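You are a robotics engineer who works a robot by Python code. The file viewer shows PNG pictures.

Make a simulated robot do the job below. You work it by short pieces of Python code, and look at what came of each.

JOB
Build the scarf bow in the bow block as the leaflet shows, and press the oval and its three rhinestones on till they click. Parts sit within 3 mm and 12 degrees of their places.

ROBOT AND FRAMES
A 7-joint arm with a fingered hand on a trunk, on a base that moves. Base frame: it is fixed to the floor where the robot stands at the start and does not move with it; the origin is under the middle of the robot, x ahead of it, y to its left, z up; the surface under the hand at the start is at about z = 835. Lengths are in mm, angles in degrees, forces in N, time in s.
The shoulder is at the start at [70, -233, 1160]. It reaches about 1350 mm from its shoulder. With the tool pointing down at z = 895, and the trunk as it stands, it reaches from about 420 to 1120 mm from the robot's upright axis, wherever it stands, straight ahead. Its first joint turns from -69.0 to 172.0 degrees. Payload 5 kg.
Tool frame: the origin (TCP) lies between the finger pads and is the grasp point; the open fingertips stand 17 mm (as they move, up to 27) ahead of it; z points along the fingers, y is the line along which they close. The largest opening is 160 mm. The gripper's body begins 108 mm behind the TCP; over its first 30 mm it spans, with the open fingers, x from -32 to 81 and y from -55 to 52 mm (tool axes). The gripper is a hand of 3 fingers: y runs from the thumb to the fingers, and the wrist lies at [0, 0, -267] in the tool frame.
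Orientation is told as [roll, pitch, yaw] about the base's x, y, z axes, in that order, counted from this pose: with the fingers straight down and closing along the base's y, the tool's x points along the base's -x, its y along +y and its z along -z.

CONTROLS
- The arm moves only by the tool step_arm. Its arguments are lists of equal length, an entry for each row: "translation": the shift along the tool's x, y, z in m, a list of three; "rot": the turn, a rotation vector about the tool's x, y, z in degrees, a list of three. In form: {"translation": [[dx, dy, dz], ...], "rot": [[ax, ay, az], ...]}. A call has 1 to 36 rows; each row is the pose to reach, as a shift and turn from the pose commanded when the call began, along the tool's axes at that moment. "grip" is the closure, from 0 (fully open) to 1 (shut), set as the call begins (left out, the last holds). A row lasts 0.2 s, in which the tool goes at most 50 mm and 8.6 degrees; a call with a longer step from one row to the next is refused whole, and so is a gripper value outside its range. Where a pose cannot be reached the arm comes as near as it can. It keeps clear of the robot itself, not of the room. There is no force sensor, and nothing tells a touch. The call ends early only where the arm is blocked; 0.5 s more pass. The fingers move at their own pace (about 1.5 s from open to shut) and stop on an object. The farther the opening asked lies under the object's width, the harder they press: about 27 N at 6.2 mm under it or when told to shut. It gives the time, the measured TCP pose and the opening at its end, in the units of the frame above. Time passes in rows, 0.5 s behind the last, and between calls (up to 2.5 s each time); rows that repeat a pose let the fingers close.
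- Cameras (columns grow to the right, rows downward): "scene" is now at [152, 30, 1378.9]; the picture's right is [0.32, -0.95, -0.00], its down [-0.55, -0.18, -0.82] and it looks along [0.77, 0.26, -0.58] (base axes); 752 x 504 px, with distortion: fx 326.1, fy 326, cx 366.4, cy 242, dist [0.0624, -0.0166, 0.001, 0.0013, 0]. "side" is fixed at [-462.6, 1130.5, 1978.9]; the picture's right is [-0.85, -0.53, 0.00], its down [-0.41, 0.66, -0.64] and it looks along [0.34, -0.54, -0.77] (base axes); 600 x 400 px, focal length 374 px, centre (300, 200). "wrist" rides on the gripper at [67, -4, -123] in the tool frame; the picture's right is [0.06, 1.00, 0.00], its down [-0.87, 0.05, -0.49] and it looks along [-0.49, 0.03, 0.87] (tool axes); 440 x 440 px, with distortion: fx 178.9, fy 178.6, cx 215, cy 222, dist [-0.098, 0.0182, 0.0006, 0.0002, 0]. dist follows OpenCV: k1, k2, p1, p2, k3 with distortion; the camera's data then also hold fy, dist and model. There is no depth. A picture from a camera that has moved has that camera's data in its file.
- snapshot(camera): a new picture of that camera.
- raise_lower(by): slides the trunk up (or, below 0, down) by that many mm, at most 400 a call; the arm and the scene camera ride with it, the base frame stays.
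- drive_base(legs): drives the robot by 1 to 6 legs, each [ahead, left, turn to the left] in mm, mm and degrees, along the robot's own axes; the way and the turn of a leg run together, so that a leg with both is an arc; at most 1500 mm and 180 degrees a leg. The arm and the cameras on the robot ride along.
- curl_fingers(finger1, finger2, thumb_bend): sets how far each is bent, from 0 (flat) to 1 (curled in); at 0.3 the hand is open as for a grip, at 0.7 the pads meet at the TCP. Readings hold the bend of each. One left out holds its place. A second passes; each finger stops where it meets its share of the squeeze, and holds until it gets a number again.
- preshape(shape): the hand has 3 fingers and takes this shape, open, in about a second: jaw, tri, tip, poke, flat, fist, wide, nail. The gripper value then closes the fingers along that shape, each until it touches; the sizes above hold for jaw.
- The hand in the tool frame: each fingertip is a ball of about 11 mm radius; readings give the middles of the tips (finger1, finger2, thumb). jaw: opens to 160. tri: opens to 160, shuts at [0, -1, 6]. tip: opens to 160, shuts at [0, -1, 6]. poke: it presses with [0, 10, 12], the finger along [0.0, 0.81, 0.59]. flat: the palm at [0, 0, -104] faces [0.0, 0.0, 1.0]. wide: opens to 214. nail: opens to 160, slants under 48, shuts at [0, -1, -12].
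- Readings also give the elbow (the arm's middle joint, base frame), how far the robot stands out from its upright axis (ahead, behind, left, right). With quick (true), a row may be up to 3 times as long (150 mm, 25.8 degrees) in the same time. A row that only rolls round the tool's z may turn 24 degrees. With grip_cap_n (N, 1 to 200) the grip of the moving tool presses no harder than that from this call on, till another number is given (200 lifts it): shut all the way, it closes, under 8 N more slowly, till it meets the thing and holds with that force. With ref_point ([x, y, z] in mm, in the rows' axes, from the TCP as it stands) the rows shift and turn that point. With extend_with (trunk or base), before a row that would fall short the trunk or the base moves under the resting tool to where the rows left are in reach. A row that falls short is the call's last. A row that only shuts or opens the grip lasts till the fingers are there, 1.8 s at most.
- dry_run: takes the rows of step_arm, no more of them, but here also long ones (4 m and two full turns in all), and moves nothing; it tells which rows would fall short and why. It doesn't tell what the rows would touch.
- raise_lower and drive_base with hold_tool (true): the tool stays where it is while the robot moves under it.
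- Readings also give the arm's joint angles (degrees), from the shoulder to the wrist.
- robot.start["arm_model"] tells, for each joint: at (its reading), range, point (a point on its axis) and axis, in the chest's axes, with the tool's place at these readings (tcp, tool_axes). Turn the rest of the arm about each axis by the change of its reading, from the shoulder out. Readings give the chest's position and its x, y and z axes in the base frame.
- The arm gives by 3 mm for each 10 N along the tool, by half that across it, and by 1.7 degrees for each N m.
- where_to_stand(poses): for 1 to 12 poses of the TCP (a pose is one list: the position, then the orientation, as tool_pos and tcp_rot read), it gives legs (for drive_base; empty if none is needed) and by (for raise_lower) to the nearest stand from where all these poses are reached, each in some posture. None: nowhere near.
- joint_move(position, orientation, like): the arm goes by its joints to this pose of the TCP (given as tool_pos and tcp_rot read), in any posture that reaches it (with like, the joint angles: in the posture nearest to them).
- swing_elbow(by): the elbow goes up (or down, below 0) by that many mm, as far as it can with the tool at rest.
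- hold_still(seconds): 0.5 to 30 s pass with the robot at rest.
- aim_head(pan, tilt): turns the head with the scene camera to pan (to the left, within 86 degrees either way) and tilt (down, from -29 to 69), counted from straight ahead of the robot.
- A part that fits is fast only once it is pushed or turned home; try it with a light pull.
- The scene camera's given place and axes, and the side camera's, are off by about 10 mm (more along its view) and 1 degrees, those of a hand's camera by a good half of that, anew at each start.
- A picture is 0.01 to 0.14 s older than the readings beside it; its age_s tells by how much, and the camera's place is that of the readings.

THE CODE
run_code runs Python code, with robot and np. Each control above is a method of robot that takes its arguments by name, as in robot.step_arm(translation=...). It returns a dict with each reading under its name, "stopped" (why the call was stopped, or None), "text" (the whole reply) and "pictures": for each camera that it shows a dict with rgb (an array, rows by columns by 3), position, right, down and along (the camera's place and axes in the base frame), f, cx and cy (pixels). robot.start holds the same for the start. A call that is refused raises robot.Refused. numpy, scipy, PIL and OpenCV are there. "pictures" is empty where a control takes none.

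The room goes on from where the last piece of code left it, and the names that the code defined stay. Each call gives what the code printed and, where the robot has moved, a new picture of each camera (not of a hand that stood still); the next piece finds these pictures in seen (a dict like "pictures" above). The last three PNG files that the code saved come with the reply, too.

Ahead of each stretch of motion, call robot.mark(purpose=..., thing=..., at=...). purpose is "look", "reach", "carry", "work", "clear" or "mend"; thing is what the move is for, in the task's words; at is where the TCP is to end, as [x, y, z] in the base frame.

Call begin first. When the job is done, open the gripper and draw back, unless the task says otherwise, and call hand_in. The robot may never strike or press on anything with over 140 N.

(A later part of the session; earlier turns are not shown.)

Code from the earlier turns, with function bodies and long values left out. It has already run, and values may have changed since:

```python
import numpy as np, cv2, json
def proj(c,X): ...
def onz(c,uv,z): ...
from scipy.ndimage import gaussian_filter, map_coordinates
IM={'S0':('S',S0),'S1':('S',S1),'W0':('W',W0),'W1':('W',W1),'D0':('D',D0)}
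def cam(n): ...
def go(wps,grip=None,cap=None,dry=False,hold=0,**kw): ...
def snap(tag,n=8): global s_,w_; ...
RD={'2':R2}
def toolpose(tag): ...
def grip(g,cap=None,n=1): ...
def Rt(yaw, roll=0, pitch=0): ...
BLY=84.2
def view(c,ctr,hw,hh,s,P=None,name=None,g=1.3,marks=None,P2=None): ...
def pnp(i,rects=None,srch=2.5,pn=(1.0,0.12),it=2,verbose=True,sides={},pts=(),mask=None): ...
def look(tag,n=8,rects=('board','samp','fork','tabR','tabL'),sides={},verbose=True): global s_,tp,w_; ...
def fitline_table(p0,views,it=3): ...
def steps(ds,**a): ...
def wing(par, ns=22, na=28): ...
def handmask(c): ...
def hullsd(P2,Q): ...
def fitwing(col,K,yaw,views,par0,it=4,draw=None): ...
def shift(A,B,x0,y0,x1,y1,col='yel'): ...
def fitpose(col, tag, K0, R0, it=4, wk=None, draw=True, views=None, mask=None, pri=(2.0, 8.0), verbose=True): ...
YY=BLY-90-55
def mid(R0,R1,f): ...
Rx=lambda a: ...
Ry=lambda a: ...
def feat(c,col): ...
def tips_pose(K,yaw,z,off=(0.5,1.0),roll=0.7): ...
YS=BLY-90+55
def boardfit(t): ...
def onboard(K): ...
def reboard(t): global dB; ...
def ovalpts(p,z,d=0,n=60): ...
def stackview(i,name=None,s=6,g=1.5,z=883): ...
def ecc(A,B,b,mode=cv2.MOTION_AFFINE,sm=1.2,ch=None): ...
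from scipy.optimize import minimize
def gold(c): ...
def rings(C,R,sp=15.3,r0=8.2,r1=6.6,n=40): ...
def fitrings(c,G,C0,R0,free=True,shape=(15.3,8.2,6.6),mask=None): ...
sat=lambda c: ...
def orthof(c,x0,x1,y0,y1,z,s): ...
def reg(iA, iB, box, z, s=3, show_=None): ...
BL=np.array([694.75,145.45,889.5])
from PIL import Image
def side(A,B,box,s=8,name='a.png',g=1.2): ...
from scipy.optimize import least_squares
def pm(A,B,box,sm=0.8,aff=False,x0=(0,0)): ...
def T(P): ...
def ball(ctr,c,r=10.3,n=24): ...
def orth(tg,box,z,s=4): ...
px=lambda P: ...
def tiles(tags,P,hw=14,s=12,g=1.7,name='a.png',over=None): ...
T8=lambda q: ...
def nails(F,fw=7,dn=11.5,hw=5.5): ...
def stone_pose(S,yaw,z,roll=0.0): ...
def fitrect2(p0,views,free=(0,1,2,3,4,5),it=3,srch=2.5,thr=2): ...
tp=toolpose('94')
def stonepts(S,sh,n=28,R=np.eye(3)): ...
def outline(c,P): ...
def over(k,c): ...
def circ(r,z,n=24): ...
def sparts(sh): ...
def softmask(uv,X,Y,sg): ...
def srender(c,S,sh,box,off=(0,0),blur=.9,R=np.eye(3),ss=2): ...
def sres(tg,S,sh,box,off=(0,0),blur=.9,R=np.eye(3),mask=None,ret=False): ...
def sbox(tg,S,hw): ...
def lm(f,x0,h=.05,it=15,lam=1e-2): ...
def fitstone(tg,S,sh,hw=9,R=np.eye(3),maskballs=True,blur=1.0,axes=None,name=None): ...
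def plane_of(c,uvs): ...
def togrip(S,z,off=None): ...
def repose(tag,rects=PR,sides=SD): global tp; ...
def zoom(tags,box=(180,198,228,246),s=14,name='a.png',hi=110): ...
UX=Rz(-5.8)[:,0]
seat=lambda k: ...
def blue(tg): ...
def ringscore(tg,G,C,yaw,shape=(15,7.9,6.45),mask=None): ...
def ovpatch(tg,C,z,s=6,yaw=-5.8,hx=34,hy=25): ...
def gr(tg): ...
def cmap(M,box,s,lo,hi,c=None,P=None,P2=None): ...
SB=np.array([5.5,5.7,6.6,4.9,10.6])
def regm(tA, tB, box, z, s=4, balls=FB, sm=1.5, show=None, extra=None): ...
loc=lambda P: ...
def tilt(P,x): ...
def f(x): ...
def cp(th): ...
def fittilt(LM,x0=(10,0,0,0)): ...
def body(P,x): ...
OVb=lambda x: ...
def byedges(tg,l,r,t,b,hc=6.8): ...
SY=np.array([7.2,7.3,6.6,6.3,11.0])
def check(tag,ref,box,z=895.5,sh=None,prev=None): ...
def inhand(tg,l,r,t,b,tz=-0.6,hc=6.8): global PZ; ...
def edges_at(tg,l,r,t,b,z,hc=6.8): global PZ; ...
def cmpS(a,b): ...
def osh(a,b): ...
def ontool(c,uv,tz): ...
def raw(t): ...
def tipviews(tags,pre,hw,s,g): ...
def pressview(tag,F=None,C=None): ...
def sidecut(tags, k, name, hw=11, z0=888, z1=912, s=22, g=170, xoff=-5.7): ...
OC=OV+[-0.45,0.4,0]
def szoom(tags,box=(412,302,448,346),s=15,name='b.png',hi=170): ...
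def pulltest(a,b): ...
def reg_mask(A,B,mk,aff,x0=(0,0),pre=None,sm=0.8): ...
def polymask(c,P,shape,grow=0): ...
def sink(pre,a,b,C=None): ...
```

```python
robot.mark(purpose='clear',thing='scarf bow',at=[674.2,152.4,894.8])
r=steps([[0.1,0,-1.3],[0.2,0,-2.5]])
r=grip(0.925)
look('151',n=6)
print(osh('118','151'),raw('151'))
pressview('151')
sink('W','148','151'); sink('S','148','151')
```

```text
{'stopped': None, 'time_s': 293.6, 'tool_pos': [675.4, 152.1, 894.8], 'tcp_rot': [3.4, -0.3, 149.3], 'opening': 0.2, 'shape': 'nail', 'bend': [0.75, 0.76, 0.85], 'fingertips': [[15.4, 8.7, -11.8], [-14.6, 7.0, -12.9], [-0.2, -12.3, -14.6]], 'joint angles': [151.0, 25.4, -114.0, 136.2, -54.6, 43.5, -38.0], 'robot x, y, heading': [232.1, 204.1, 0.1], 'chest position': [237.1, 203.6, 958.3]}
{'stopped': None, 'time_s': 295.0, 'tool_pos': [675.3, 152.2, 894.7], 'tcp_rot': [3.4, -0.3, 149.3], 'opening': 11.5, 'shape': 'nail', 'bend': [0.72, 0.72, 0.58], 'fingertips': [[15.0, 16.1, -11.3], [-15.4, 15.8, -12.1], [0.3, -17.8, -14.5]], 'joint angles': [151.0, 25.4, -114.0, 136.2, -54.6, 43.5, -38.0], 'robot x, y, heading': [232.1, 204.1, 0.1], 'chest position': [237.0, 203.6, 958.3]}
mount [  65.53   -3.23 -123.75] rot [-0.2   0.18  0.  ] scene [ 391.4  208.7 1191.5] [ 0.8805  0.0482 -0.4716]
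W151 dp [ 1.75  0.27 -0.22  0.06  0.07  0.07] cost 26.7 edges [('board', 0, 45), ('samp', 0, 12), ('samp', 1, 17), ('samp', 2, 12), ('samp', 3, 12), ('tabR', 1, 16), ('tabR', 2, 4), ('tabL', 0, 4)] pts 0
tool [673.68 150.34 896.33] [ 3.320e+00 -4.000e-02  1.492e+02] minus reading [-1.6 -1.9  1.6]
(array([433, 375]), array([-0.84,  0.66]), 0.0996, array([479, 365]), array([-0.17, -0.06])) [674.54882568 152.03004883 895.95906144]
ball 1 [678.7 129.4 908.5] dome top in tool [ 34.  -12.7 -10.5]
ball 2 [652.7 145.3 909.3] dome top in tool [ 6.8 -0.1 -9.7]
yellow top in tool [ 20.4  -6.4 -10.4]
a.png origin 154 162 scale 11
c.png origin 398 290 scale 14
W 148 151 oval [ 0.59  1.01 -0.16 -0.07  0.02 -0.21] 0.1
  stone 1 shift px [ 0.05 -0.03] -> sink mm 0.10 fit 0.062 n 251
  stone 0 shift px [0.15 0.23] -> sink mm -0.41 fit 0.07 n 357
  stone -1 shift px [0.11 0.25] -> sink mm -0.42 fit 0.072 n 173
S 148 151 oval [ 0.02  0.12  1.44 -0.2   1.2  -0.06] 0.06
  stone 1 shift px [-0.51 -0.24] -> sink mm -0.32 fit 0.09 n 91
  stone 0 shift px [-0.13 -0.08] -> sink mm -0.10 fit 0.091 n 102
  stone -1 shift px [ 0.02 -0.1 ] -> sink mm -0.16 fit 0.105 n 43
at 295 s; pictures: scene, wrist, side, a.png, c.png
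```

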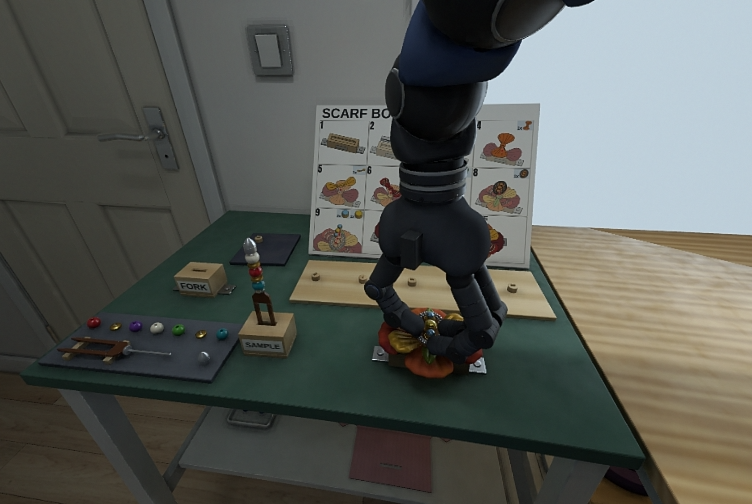

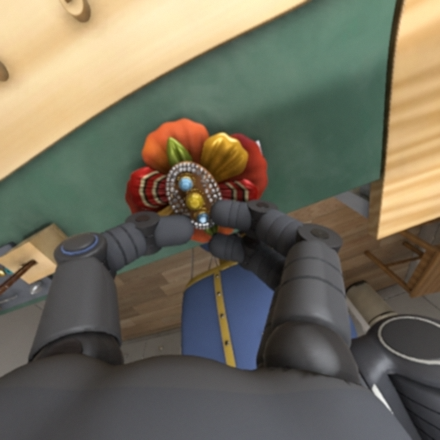

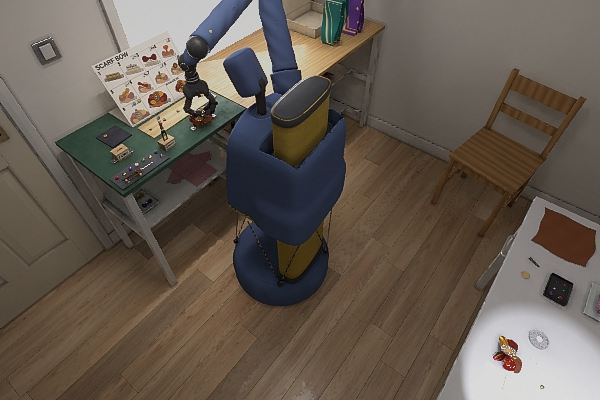

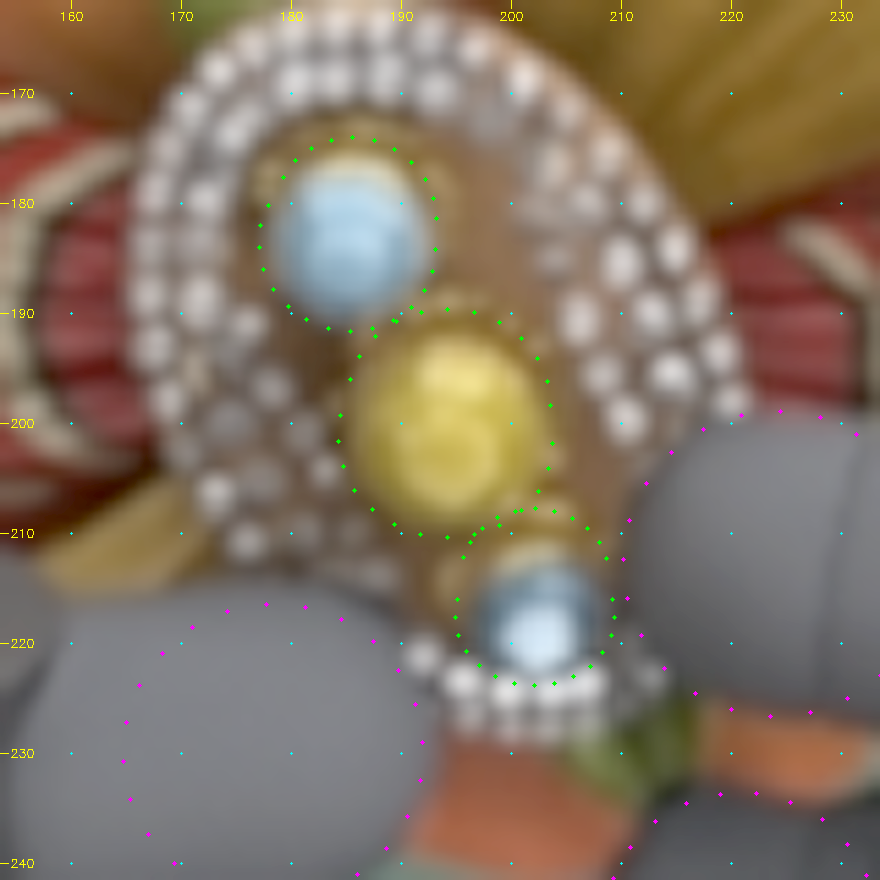

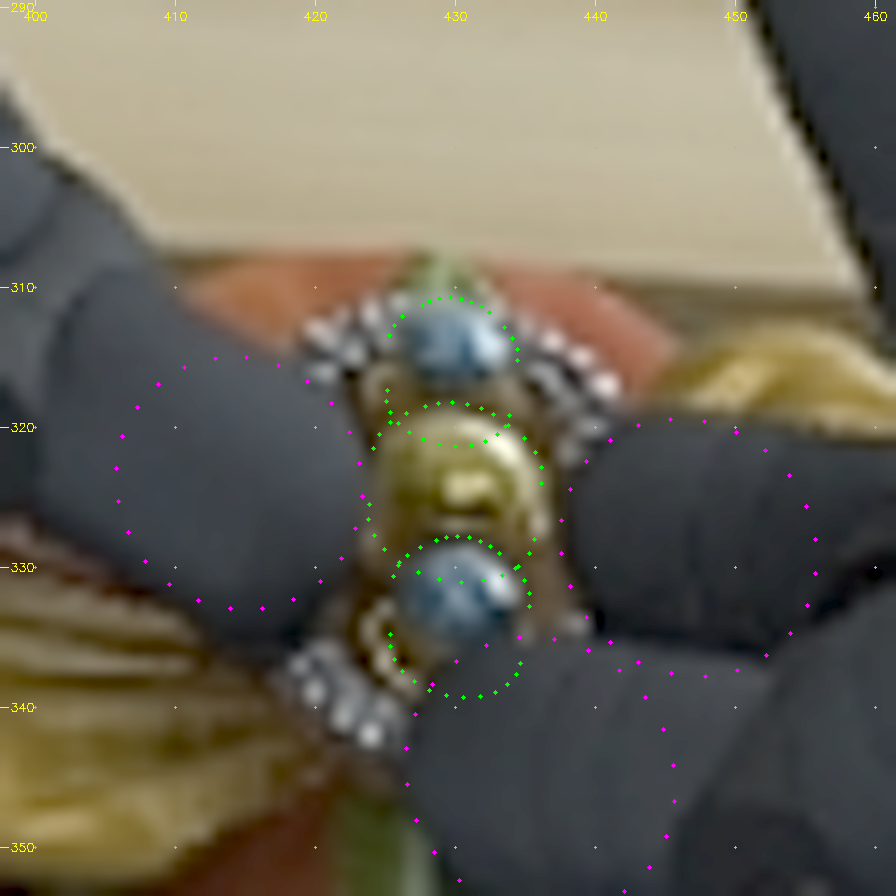

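```python
robot.mark(purpose='clear',thing='scarf bow',at=[660.0,120.0,1030.0])
r=steps([[0,0,3],[0,0,10],[0,0,24],[0,0,42],[0,0,54],[0,0,58]])
look('152',n=8)
print(osh('118','152'))
a=stackview('W152',s=6,g=1.3); b=stackview('S152',s=6,g=1.5)
Image.fromarray(np.hstack([np.array(a),np.array(b)])).save('a.png')
view(cam('S152'),seat(0)+[0,0,-15],66,48,9,name='b.png',g=1.6);
```

```text
{'stopped': None, 'time_s': 296.6, 'tool_pos': [674.3, 152.8, 952.8], 'tcp_rot': [3.3, -0.3, 149.3], 'opening': 11.7, 'shape': 'nail', 'bend': [0.72, 0.72, 0.58], 'fingertips': [[15.0, 16.1, -11.3], [-15.4, 15.8, -12.1], [0.3, -17.8, -14.5]], 'joint angles': [152.7, 27.2, -109.5, 132.6, -60.4, 50.1, -41.8], 'robot x, y, heading': [232.1, 204.1, 0.1], 'chest position': [237.1, 203.6, 958.2]}
mount [  66.5    -3.23 -123.34] rot [-0.14  0.09 -0.06] scene [ 391.4  208.7 1191.3] [ 0.8805  0.0482 -0.4716]
W152 dp [ 1.9   0.93 -0.03  0.03 -0.01 -0.13] cost 21.9 edges [('board', 0, 60), ('board', 3, 18), ('samp', 1, 10), ('samp', 2, 11), ('samp', 3, 12), ('tabR', 1, 15), ('tabR', 2, 5)] pts 0
tool [672.66 150.67 954.28] [ 3.1600e+00 -1.4000e-01  1.4933e+02] minus reading [-1.6 -2.1  1.5]
(array([433, 375]), array([-0.54,  0.47]), 0.0562, array([479, 365]), array([-0.15, -0.08]))
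b.png origin 363 287 scale 9
at 297 s; pictures: scene, wrist, side, a.png, b.png
```

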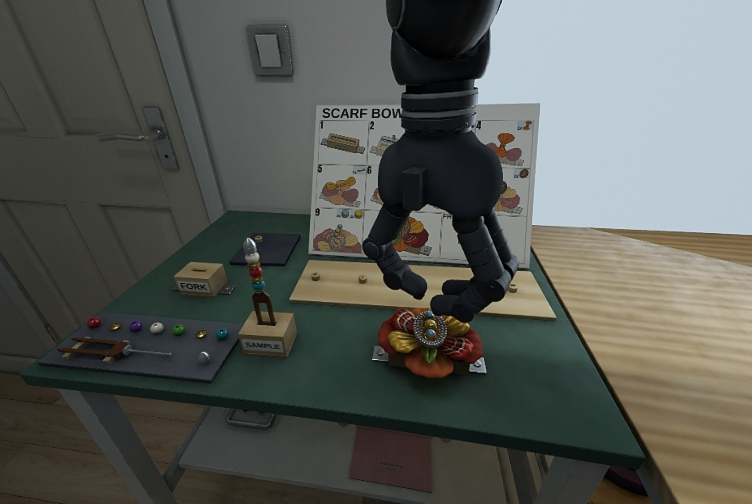

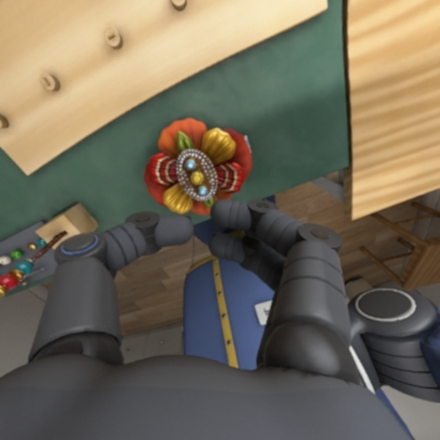

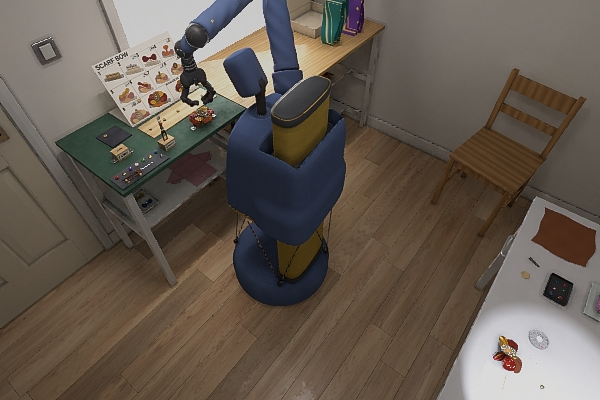

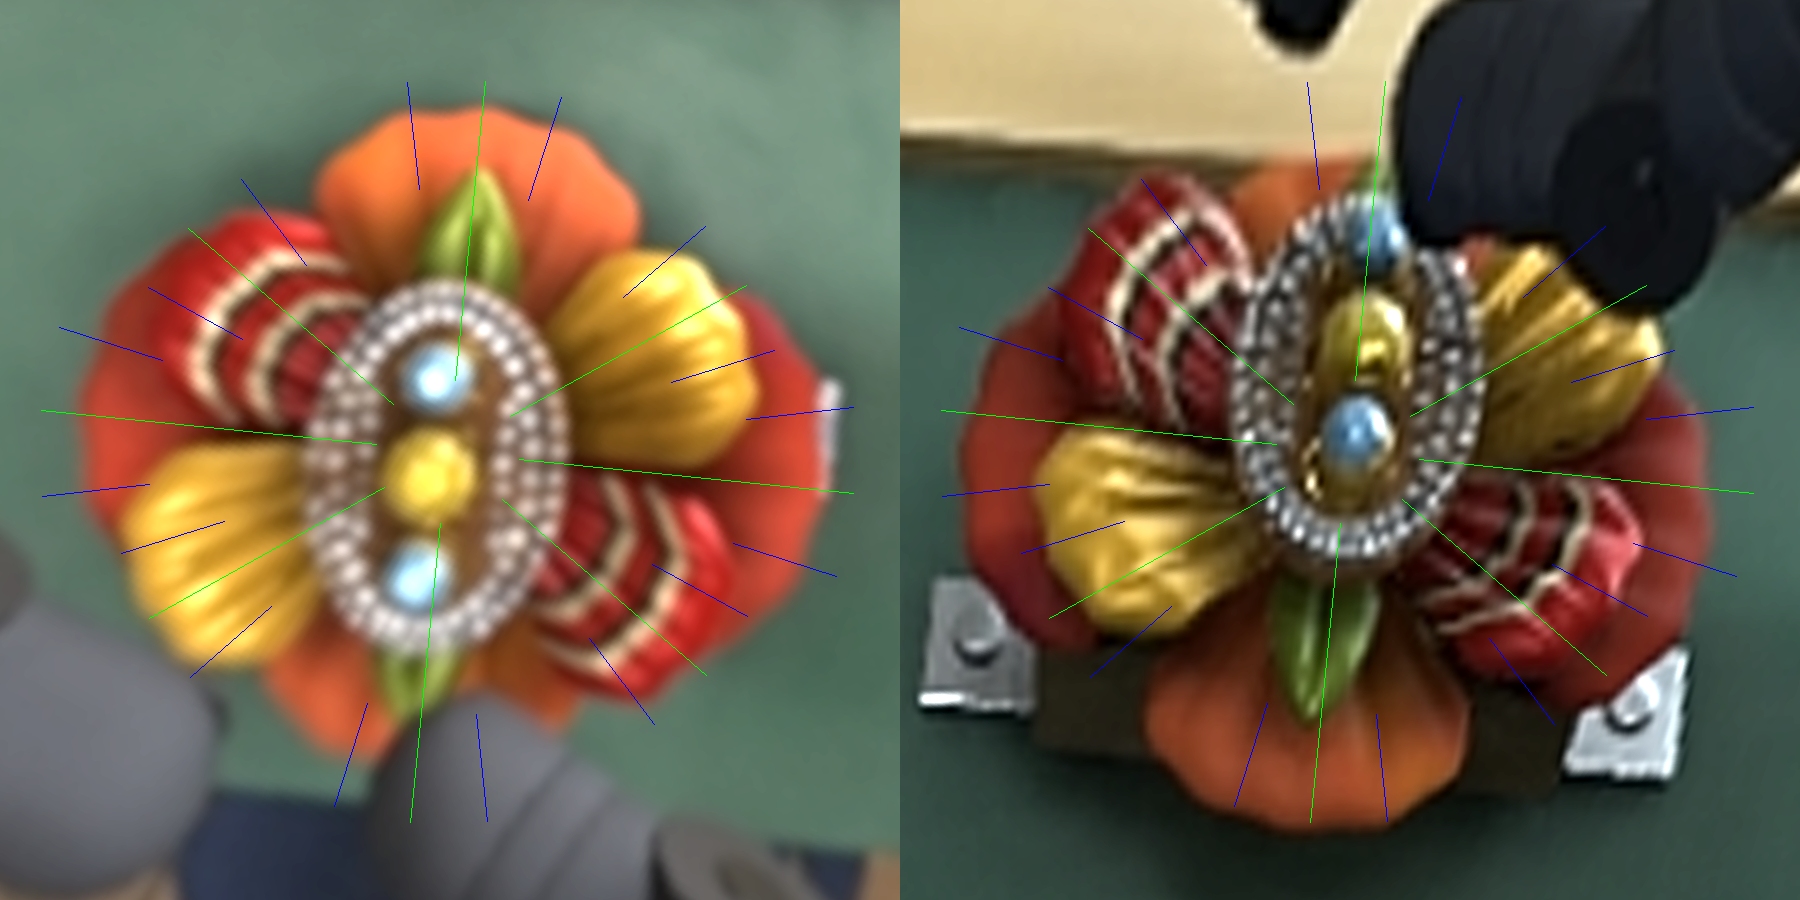

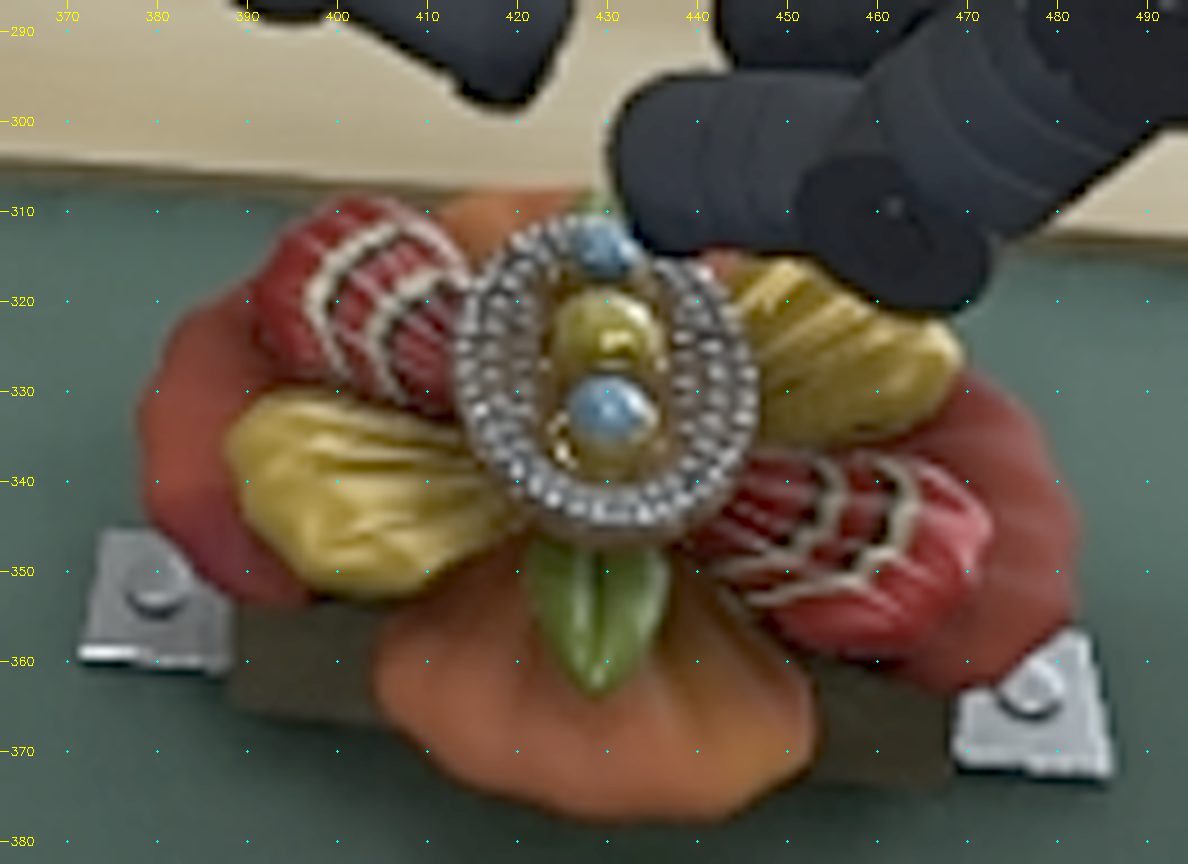

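```python
wps=[(np.array([660,110,1005.]),Rt(149,0,0)),(np.array([635,40,1040.]),Rt(149,0,0))]
robot.mark(purpose='clear',thing='scarf bow',at=[636.0,42.0,1038.0])
d=go(wps,start=tp,v=30,rnd=30,dry=True)
if d['text'].startswith('every row is in reach'):
    r=go(wps,start=tp,v=30,rnd=30,grip=0.0,cap=200)
    snap('153',8)
    pnp('S153',['board','samp','fork','tabR','tabL'],sides={'tabR':(1,2),'tabL':(2,3)},verbose=False)
    print(osh('118','153'))
    f=IM['S153'][1]['f32']
    def crop(b,s,g=1.0): return cv2.resize(np.clip(f[b[1]:b[3],b[0]:b[2]]*g,0,255).astype(np.uint8),None,fx=s,fy=s,interpolation=cv2.INTER_CUBIC)
    Image.fromarray(crop((305,98,550,272),6,1.3)).save('a.png')
    Image.fromarray(crop((362,290,500,390),9,1.6)).save('b.png')
    Image.fromarray(crop((10,200,570,400),3,1.5)).save('c.png')
```

```text
8 rows: every row is in reach
fingertips at the last pose, as now bent (base frame): [[641.0, 20.0, 1050.0], [616.0, 36.0, 1050.0], [646.0, 57.0, 1052.0]]
8 rows
{'stopped': None, 'time_s': 298.5, 'tool_pos': [636.7, 41.8, 1038.6], 'tcp_rot': [0.0, -0.4, 148.8], 'opening': 158.9, 'shape': 'nail', 'bend': [0.29, 0.3, 0.31], 'fingertips': [[15.1, 91.5, 7.0], [-15.7, 90.6, 7.2], [-0.4, -91.5, 4.3]], 'joint angles': [161.9, 41.2, -108.2, 133.8, -74.8, 59.5, -56.8], 'robot x, y, heading': [232.2, 204.1, 0.1], 'chest position': [236.0, 203.6, 957.5]}
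mount [  67.36   -4.72 -123.37] rot [-0.3  -0.03 -0.02] scene [ 390.4  207.5 1191.1] [ 0.8808  0.0488 -0.4709]
(array([433, 375]), array([-0.68,  0.43]), 0.0489, array([479, 365]), array([-0.19, -0.21]))
at 298 s; pictures: scene, wrist, side, a.png, b.png, c.png
```

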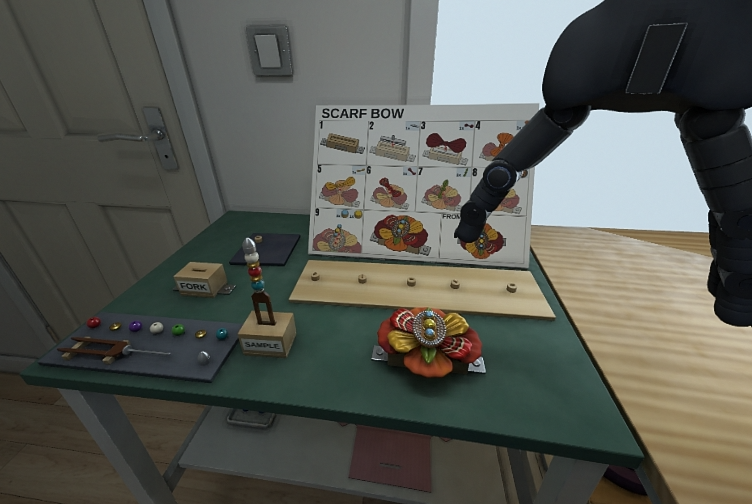

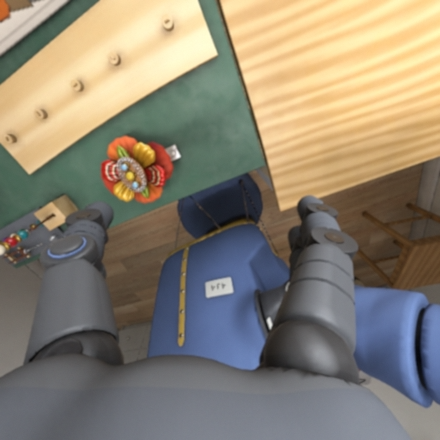

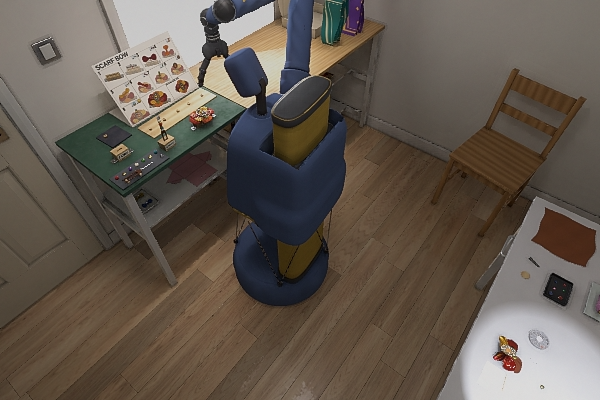

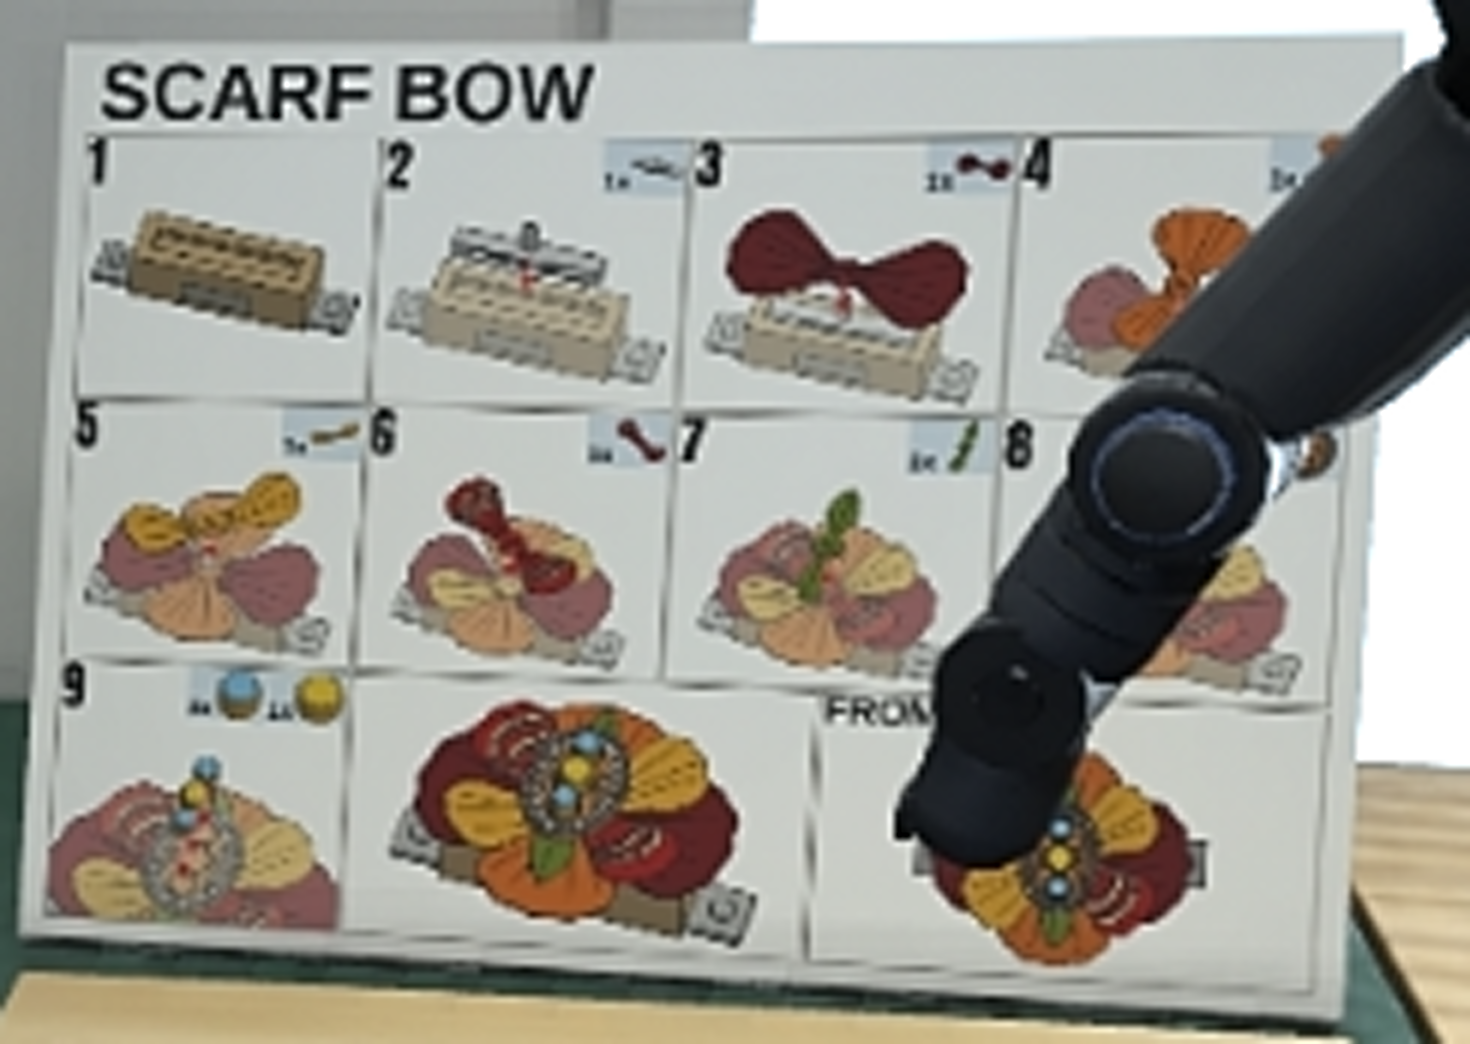

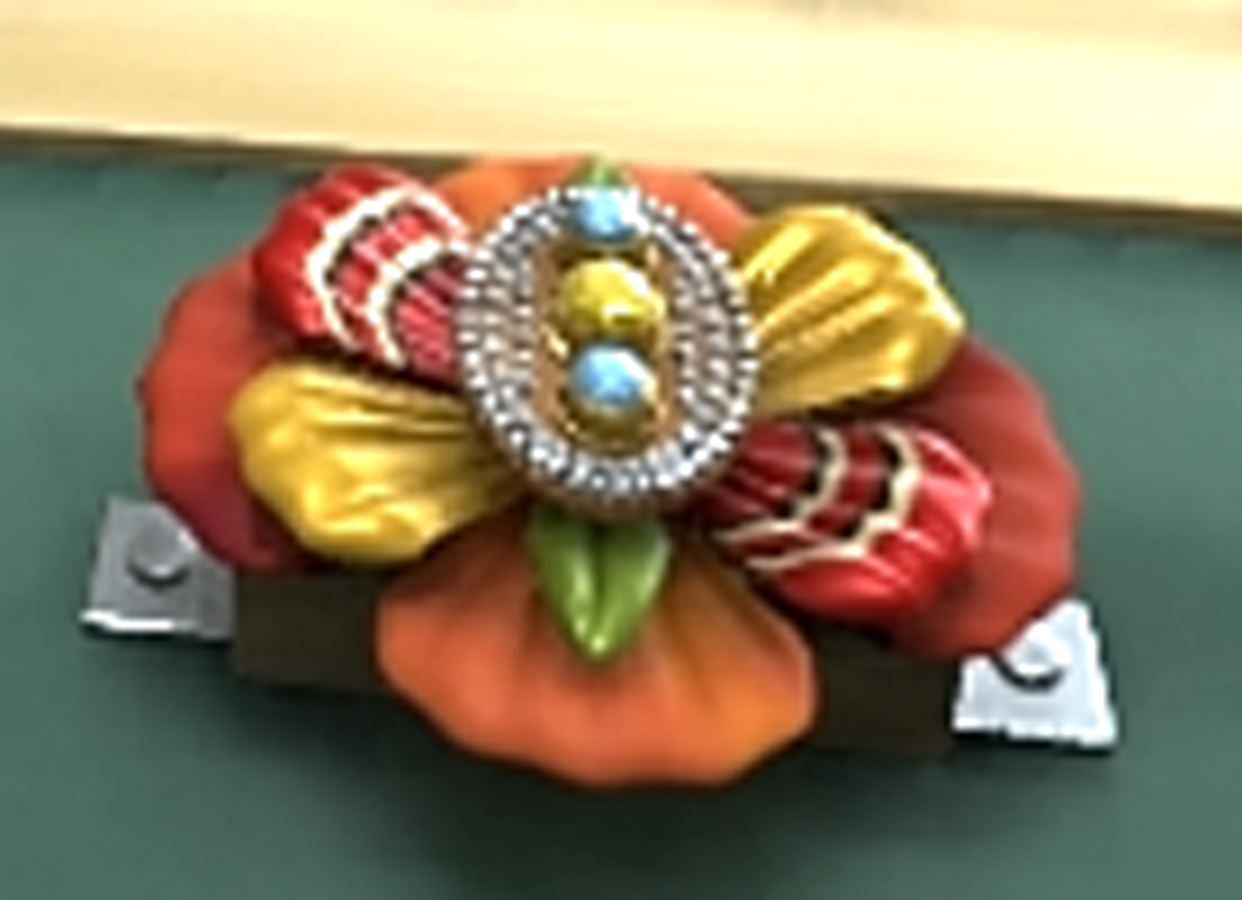

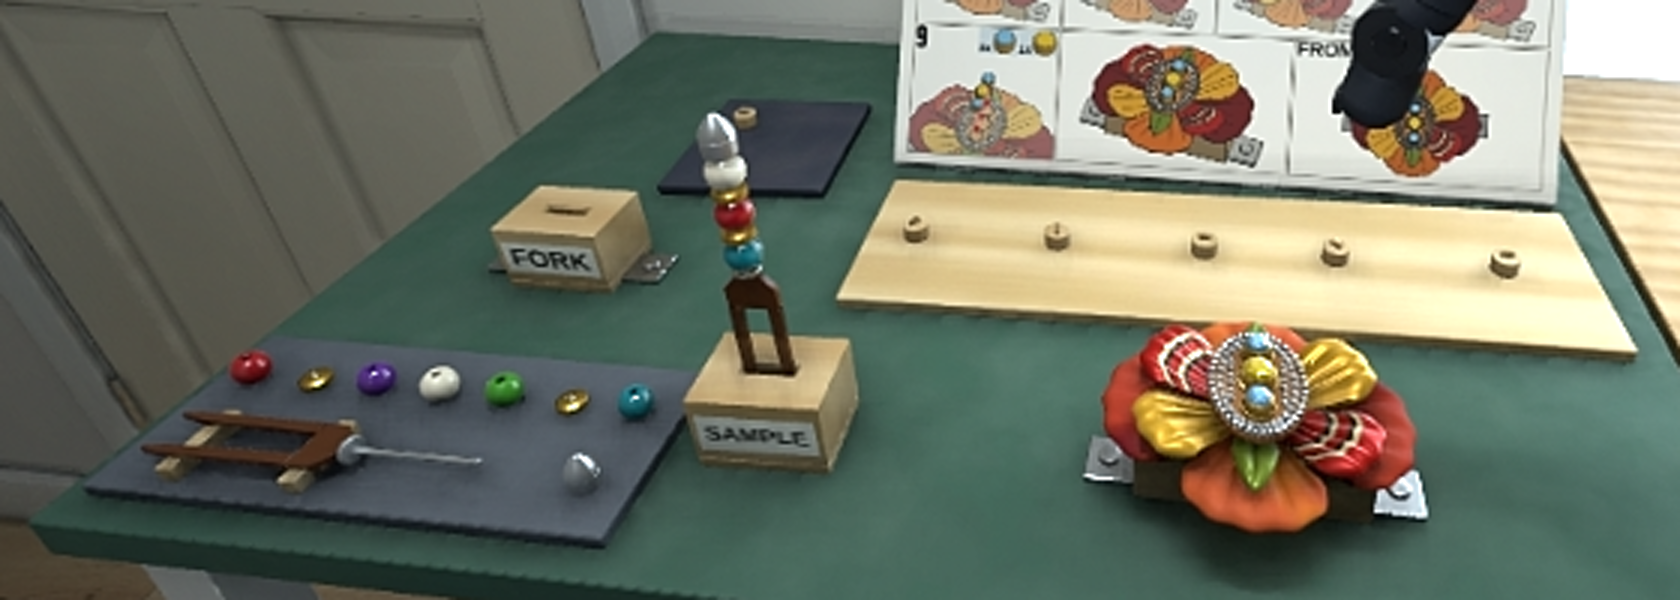

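```python
print('block',BL,BLY,'yellow',YY,'striped',YS)
# stone domes by two-camera triangulation
def blob(tg,P,col,r):
    c=cam(tg); f=c['f32']; u=proj(c,P); Y,X=np.mgrid[:f.shape[0],:f.shape[1]]
    for _ in range(4):
        m=(X-u[0])**2+(Y-u[1])**2<r*r
        w=np.clip((f[...,2]-f[...,0]-6) if col=='b' else (f[...,1]-f[...,2]-25)*(f[...,1]>.88*f[...,0]),0,None)*m
        u=np.array([(w*X).sum(),(w*Y).sum()])/w.sum()
    return u
def ray(tg,u):
    c=cam(tg); d=onz(c,u,900.)-c['position']; return c['position'],d/np.linalg.norm(d)
Q=[]
for k,col in((1,'b'),(0,'y'),(-1,'b')):
    A=np.zeros((3,3)); b=np.zeros(3)
    for tg in('W152','S153'):
        o,d=ray(tg,blob(tg,OC+15*k*UX+[0,0,7],col,6)); M=np.eye(3)-np.outer(d,d); A+=M; b+=M@o
    Q.append(np.linalg.solve(A,b)); print(k,np.round(Q[-1],1))
d=Q[0]-Q[2]; print('middle of the blue stones',np.round((Q[0]+Q[2])/2,1),'row yaw %.1f'%np.degrees(np.arctan2(d[1],d[0])),'row slope %.1f'%np.degrees(np.arctan2(d[2],np.hypot(d[0],d[1]))))
```

```text
block [694.75 145.45 889.5 ] 84.2 yellow -60.8 striped 49.2
Traceback (most recent call last):
  File "code253", line 11, in ray
    c=cam(tg); d=onz(c,u,900.)-c['position']; return c['position'],d/np.linalg.norm(d)
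                 ~~~^^^^^^^^^^
  File "code2", line 20, in onz
    d=ray(c,uv); t=(z-c['position'][2])/d[:,2]
  File "code253", line 11, in ray
    c=cam(tg); d=onz(c,u,900.)-c['position']; return c['position'],d/np.linalg.norm(d)
  File "code8", line 8, in cam
    t,c=IM[n]; return adj(adj(c,DP.get(n,np.zeros(6))),CAL[t])
        ~~^^^
TypeError: unhashable type: 'dict'
at 298 s; pictures: none, as the robot has not moved
```

```python
Q=[]
for k,col in((1,'b'),(0,'y'),(-1,'b')):
    P0=OC+15*k*UX+[0,0,7]; us={tg:blob(tg,P0,col,6) for tg in('W152','S153')}; cs={tg:cam(tg) for tg in us}
    s_=least_squares(lambda P:np.concatenate([proj(cs[tg],P)-us[tg] for tg in us]),P0); Q.append(s_.x); print(k,np.round(s_.x,1),'res px',np.round(np.abs(s_.fun).max(),2))
d=Q[0]-Q[2]; print('middle of the blue stones',np.round((Q[0]+Q[2])/2,1),'block',BL[:2],'row yaw %.1f (target %.1f)'%(np.degrees(np.arctan2(d[1],d[0])),BLY-90),'row slope %.1f'%np.degrees(np.arctan2(d[2],np.hypot(d[0],d[1]))))
```

```text
1 [710.  144.1 902.1] res px 0.36
0 [698.1 144.  898.2] res px 0.63
-1 [679.3 147.4 902. ] res px 0.35
middle of the blue stones [694.6 145.8 902. ] block [694.75 145.45] row yaw -6.2 (target -5.8) row slope 0.2
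at 298 s; pictures: none, as the robot has not moved
```

Request:
hand_in()

```text
Handed in.
```

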